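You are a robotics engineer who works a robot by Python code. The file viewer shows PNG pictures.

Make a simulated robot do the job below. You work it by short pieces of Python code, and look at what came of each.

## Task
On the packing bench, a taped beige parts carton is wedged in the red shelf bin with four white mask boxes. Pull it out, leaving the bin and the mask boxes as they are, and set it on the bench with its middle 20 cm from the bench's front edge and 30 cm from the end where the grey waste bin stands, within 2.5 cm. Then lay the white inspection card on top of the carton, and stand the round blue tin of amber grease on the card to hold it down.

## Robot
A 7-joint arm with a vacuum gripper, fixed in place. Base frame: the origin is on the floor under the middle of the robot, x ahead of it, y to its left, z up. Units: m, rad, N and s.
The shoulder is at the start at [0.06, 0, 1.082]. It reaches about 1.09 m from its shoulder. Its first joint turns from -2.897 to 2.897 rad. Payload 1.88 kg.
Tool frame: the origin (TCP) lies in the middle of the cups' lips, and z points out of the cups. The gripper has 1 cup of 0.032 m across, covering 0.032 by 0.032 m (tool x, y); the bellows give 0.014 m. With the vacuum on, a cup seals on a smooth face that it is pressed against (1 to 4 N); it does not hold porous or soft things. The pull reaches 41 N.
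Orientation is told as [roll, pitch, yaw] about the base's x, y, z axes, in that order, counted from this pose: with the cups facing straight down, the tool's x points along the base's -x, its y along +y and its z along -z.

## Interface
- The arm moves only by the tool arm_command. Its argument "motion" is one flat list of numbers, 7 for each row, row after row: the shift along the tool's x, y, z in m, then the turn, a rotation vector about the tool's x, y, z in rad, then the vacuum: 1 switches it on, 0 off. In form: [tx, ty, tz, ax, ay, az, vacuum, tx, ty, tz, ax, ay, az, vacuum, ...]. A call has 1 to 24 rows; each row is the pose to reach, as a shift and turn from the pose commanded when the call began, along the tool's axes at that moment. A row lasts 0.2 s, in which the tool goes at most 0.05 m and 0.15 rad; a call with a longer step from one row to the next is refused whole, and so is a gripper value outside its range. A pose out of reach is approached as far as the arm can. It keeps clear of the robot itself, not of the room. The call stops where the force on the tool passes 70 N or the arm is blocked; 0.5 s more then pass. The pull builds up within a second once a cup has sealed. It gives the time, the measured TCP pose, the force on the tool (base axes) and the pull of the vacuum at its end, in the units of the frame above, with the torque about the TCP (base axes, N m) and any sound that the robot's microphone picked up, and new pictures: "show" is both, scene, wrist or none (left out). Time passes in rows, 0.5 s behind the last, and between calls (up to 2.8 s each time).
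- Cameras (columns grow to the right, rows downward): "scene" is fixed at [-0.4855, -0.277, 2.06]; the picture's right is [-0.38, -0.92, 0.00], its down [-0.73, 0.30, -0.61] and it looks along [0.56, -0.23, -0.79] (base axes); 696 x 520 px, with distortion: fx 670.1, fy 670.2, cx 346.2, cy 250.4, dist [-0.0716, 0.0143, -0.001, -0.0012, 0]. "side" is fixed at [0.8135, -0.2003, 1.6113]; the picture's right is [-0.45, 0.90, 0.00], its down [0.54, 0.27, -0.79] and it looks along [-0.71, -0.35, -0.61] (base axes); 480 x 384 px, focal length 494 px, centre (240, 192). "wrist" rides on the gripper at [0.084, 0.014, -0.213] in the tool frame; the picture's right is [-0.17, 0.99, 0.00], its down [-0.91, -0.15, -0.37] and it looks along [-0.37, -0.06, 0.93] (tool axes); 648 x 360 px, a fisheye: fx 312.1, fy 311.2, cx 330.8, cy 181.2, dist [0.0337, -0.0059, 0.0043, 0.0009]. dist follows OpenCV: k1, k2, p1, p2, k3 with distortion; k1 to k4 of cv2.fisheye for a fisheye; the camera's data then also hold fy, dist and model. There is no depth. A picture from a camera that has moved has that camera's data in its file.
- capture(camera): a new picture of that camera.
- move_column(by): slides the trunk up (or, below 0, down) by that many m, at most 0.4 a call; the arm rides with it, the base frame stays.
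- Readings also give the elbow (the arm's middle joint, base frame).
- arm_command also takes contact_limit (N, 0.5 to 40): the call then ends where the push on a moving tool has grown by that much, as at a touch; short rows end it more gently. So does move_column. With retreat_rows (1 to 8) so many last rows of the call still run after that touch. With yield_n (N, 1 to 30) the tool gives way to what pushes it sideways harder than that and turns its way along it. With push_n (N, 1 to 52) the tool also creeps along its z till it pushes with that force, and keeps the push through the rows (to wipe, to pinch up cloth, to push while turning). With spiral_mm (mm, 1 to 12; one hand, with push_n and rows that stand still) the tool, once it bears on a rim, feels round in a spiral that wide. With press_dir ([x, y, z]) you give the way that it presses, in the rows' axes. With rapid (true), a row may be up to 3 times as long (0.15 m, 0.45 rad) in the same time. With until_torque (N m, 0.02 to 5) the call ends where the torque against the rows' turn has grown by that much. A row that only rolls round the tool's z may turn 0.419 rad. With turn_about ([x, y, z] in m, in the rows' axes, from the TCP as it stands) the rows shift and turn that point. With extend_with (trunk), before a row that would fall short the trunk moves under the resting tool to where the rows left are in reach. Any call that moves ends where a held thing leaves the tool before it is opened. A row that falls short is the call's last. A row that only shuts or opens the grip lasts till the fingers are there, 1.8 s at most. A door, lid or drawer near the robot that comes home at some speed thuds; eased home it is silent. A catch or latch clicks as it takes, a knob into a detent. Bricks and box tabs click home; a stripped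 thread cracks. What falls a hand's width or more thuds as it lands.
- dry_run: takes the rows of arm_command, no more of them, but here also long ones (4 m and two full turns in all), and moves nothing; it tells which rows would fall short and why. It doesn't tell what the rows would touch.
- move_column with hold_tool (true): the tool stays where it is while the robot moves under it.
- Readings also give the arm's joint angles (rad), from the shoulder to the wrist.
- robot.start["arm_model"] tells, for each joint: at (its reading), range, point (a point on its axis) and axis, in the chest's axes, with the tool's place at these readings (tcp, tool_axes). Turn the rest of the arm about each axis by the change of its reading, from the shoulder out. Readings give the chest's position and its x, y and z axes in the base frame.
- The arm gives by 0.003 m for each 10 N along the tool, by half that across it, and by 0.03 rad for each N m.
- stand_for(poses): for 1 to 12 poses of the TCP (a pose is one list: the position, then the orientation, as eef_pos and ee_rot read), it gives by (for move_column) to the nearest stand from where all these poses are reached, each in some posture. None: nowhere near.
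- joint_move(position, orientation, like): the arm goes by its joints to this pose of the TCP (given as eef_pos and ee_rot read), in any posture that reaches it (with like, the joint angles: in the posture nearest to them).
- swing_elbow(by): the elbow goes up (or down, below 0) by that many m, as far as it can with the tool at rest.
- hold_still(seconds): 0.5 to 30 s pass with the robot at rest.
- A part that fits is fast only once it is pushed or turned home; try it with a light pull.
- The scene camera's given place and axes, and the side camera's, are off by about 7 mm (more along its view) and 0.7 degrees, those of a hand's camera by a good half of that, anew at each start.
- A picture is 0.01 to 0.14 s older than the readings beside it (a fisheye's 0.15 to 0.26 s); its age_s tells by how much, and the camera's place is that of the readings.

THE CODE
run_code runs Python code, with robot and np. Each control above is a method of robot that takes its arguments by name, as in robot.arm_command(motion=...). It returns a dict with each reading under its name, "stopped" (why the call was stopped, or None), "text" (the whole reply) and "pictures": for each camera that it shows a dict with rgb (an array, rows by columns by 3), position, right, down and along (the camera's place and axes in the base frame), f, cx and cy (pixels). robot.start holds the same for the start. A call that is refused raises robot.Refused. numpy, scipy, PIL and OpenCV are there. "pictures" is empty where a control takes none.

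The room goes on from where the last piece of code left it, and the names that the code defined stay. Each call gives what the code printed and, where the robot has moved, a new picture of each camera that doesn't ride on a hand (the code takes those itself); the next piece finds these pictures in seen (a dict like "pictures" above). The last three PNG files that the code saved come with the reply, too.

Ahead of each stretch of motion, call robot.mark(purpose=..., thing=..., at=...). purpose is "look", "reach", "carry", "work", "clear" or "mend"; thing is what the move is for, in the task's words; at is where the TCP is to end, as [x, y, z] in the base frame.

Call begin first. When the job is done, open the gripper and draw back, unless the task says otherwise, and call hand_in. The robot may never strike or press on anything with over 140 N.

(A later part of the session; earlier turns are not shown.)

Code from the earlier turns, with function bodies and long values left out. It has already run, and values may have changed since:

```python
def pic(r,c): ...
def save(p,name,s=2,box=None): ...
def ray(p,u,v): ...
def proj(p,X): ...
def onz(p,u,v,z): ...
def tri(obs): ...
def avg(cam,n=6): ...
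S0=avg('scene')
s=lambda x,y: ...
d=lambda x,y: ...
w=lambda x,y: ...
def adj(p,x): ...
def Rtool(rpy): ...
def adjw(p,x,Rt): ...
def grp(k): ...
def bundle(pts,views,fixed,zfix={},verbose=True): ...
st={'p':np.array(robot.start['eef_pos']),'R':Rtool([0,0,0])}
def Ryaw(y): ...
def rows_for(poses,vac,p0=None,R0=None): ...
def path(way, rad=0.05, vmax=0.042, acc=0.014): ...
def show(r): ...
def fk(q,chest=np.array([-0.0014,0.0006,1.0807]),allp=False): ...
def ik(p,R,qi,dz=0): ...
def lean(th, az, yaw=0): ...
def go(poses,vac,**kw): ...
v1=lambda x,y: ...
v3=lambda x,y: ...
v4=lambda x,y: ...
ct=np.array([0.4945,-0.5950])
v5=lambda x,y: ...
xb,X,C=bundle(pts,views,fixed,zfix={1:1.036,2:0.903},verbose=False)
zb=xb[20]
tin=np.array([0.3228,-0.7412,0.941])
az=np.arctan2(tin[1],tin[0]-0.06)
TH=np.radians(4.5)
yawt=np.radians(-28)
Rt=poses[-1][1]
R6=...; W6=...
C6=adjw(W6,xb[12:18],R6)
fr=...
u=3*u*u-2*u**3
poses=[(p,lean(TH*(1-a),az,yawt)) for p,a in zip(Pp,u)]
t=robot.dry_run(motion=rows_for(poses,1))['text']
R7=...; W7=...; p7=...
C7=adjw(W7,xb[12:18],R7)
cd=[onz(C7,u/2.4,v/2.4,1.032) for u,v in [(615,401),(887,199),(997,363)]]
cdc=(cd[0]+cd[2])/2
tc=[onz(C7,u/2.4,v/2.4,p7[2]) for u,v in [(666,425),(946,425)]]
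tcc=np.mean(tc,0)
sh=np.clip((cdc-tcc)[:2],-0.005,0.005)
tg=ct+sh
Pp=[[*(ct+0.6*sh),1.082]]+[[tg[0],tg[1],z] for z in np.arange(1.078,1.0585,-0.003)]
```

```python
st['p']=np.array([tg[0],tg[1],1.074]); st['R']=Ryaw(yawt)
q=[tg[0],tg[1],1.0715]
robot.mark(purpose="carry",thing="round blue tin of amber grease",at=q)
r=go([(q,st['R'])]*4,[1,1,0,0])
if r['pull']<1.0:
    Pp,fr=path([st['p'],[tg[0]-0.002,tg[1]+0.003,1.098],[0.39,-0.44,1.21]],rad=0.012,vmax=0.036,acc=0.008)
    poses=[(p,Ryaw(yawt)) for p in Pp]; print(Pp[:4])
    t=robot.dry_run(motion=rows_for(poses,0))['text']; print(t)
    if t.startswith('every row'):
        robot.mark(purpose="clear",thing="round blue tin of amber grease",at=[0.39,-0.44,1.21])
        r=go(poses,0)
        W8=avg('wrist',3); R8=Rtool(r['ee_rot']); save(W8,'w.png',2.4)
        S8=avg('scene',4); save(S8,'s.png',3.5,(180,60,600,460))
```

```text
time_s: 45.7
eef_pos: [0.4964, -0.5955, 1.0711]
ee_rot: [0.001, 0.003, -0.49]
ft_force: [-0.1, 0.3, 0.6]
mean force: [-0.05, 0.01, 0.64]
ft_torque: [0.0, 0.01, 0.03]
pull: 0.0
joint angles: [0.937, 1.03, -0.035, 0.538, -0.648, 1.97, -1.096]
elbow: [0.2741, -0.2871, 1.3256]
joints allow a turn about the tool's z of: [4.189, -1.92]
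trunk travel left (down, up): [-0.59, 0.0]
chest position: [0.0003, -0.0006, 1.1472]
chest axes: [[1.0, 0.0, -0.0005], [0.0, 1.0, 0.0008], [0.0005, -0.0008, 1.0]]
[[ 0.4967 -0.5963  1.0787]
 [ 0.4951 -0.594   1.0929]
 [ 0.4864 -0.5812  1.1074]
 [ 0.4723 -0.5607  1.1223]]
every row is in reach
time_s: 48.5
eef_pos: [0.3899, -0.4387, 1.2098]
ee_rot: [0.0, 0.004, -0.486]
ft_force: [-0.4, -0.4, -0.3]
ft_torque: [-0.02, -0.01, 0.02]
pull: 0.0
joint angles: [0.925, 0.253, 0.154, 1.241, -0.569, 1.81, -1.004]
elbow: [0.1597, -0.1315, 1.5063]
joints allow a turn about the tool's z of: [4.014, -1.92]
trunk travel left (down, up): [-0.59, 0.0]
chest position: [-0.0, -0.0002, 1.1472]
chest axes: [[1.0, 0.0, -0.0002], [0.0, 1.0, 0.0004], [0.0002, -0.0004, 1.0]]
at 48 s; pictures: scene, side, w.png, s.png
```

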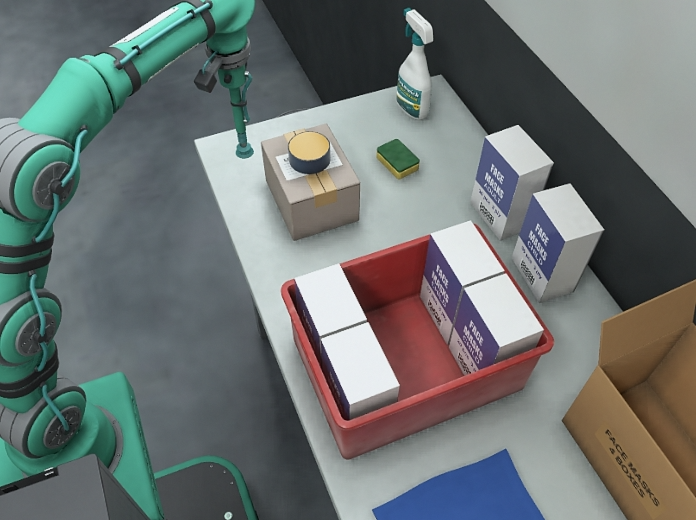

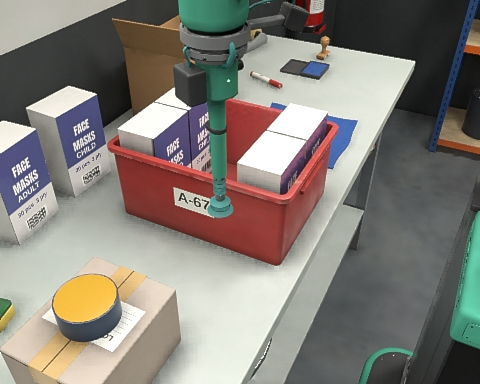

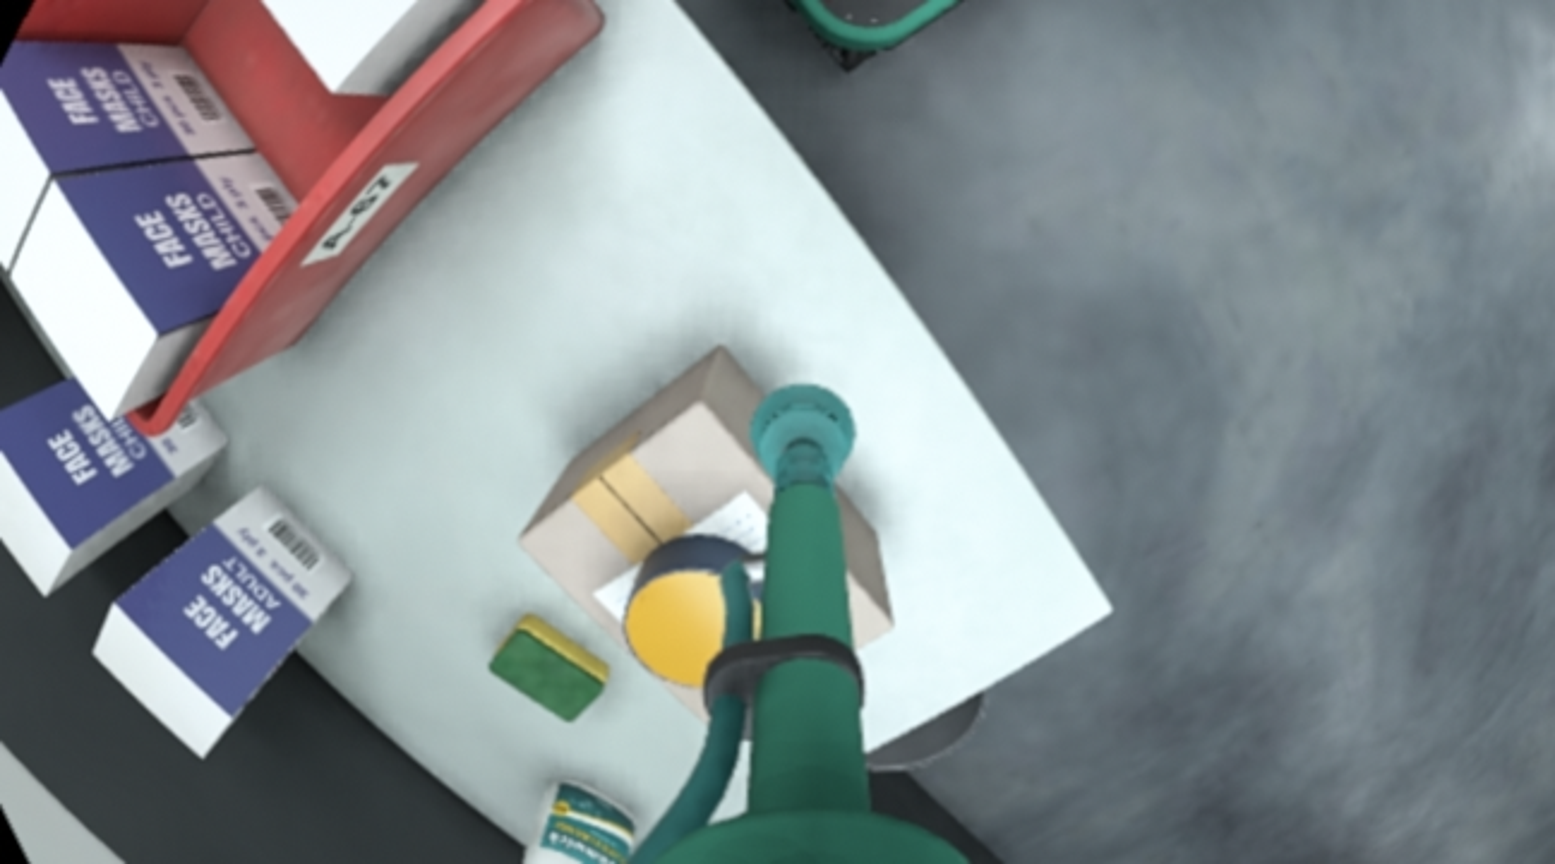

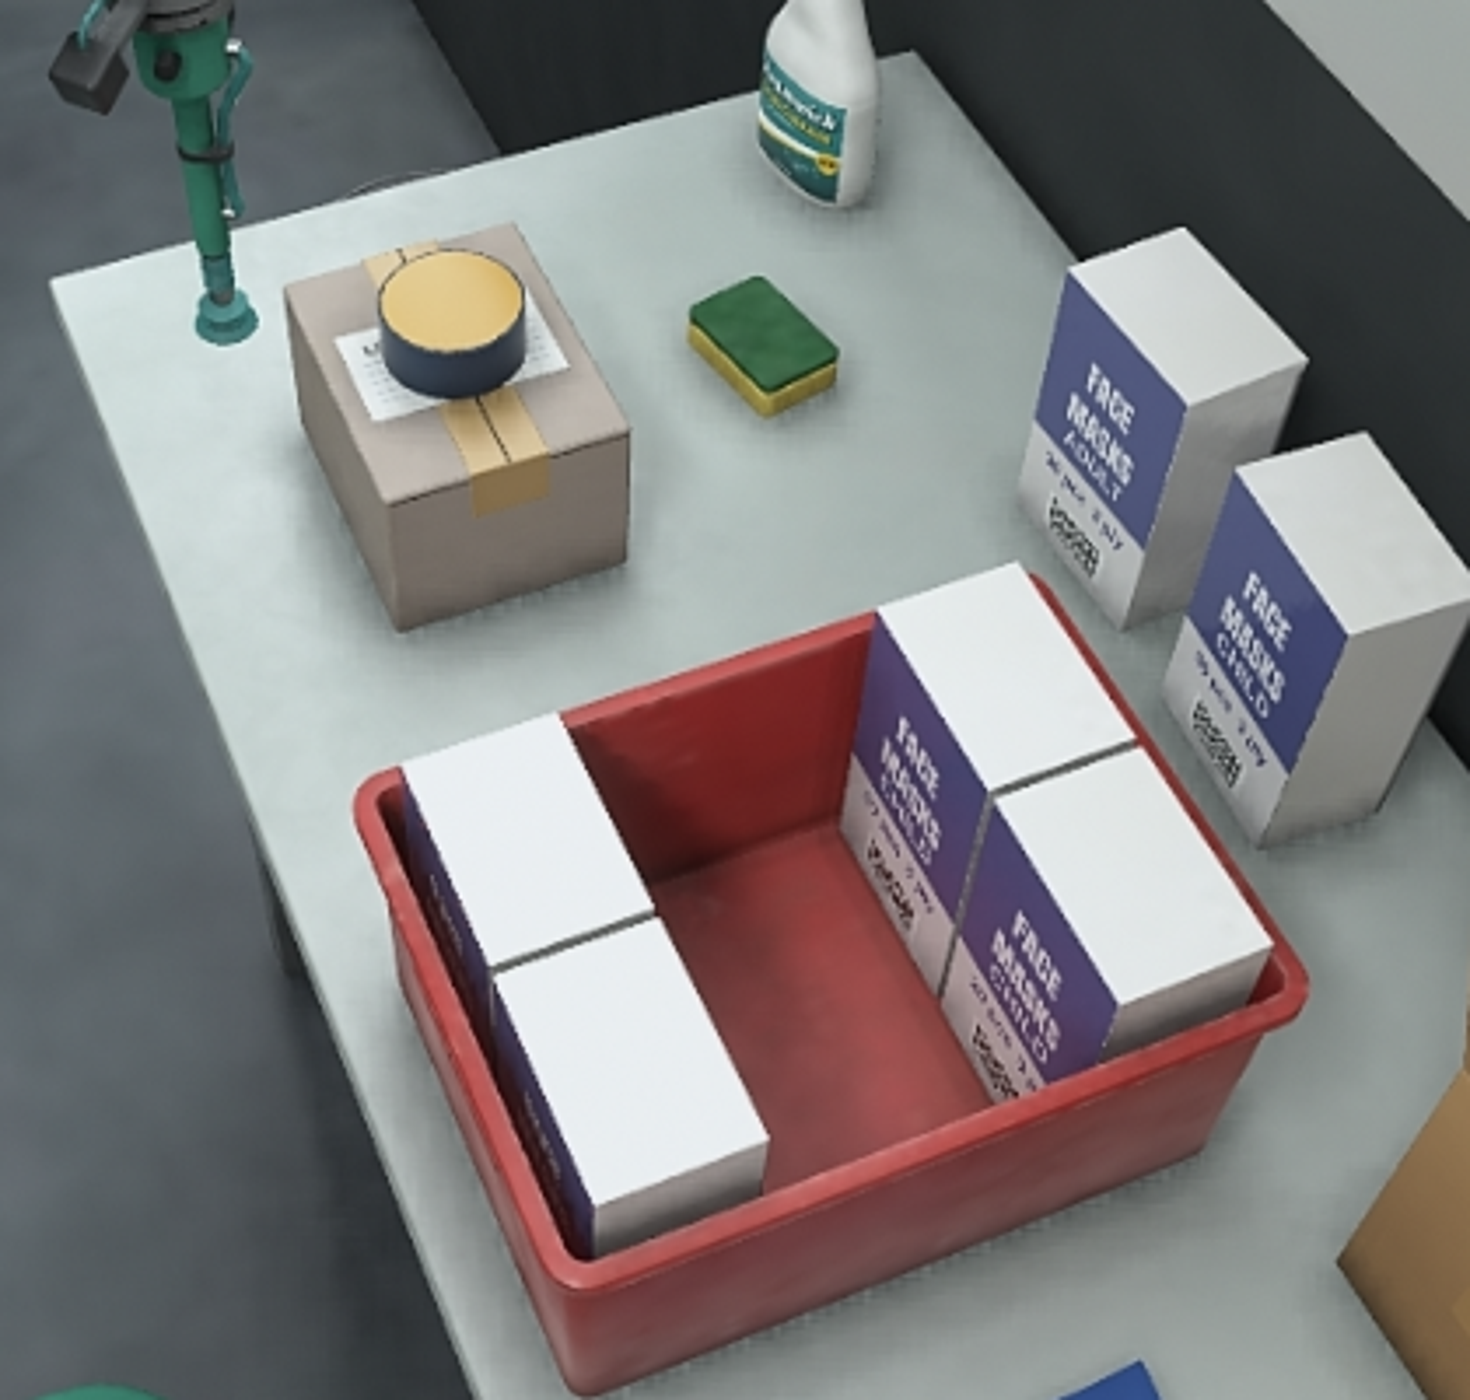

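```python
f=lambda x,y:(180+x/3.5,60+y/3.5)
top=[onz(C['S'],*f(*a),1.0315) for a in [(284,287),(515,223),(631,429),(388,503)]]; mid=np.mean(top,0)
cor=onz(C['S'],*f(49,281),zb); print('scene: middle',mid,'from end',cor[0]-mid[0],'from front',cor[1]-mid[1])
C8=adjw(W8,xb[12:18],R8)
a,b=[onz(C8,u/2.4,v/2.4,1.0315) for u,v in [(519,541),(893,625)]]; m8=(a+b)/2; c8=onz(C8,1113/2.4,609/2.4,zb)
print('wrist: middle',m8,'from end',c8[0]-m8[0],'from front',c8[1]-m8[1])
print('tin',onz(C['S'],*f(451,300),1.071))
df=np.abs(S8['rgb'].astype(int)-S0['rgb'].astype(int)).max(2); save(np.clip(df*3,0,255).astype(np.uint8),'diff.png',1.6)
```

```text
scene: middle [ 0.4938 -0.5949  1.0315] from end 0.30233317710736834 from front 0.20326573164970535
wrist: middle [ 0.4943 -0.5924  1.0315] from end 0.3001229926226499 from front 0.20200344089759986
tin [ 0.5017 -0.5976  1.071 ]
at 48 s; pictures: diff.png
```

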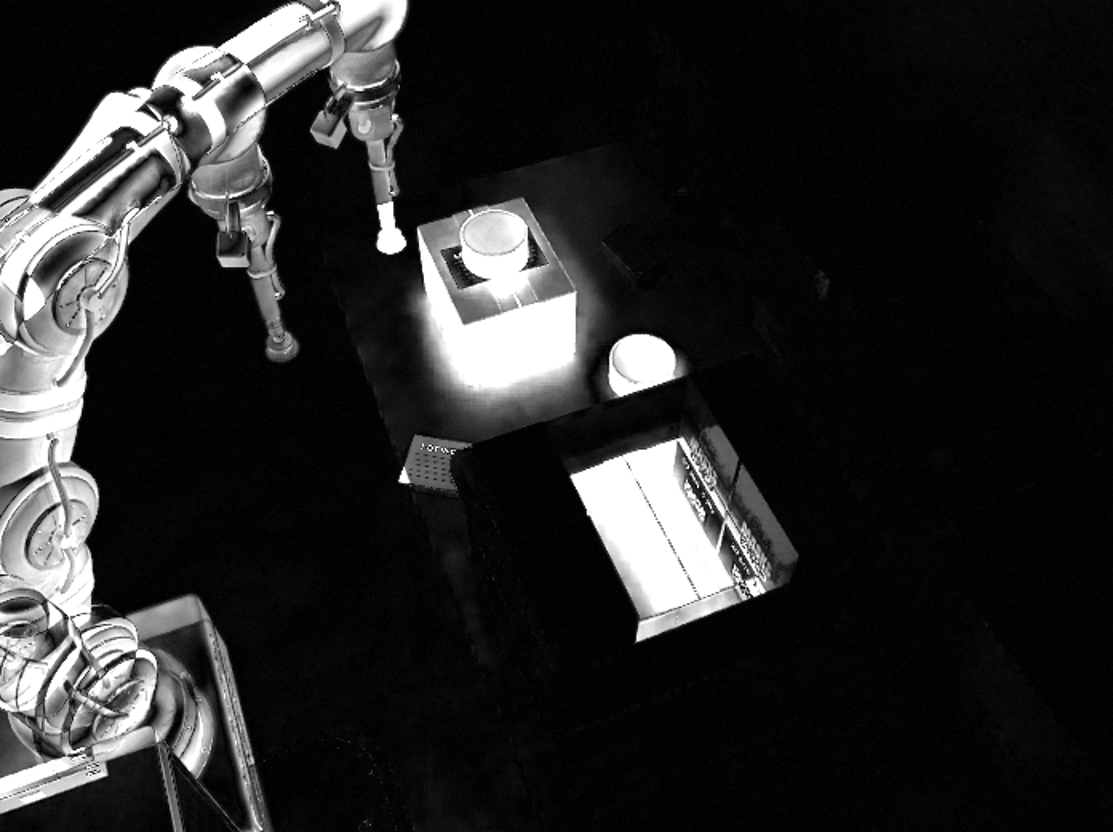

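Request:
hand_in()

```text
Handed in.
```

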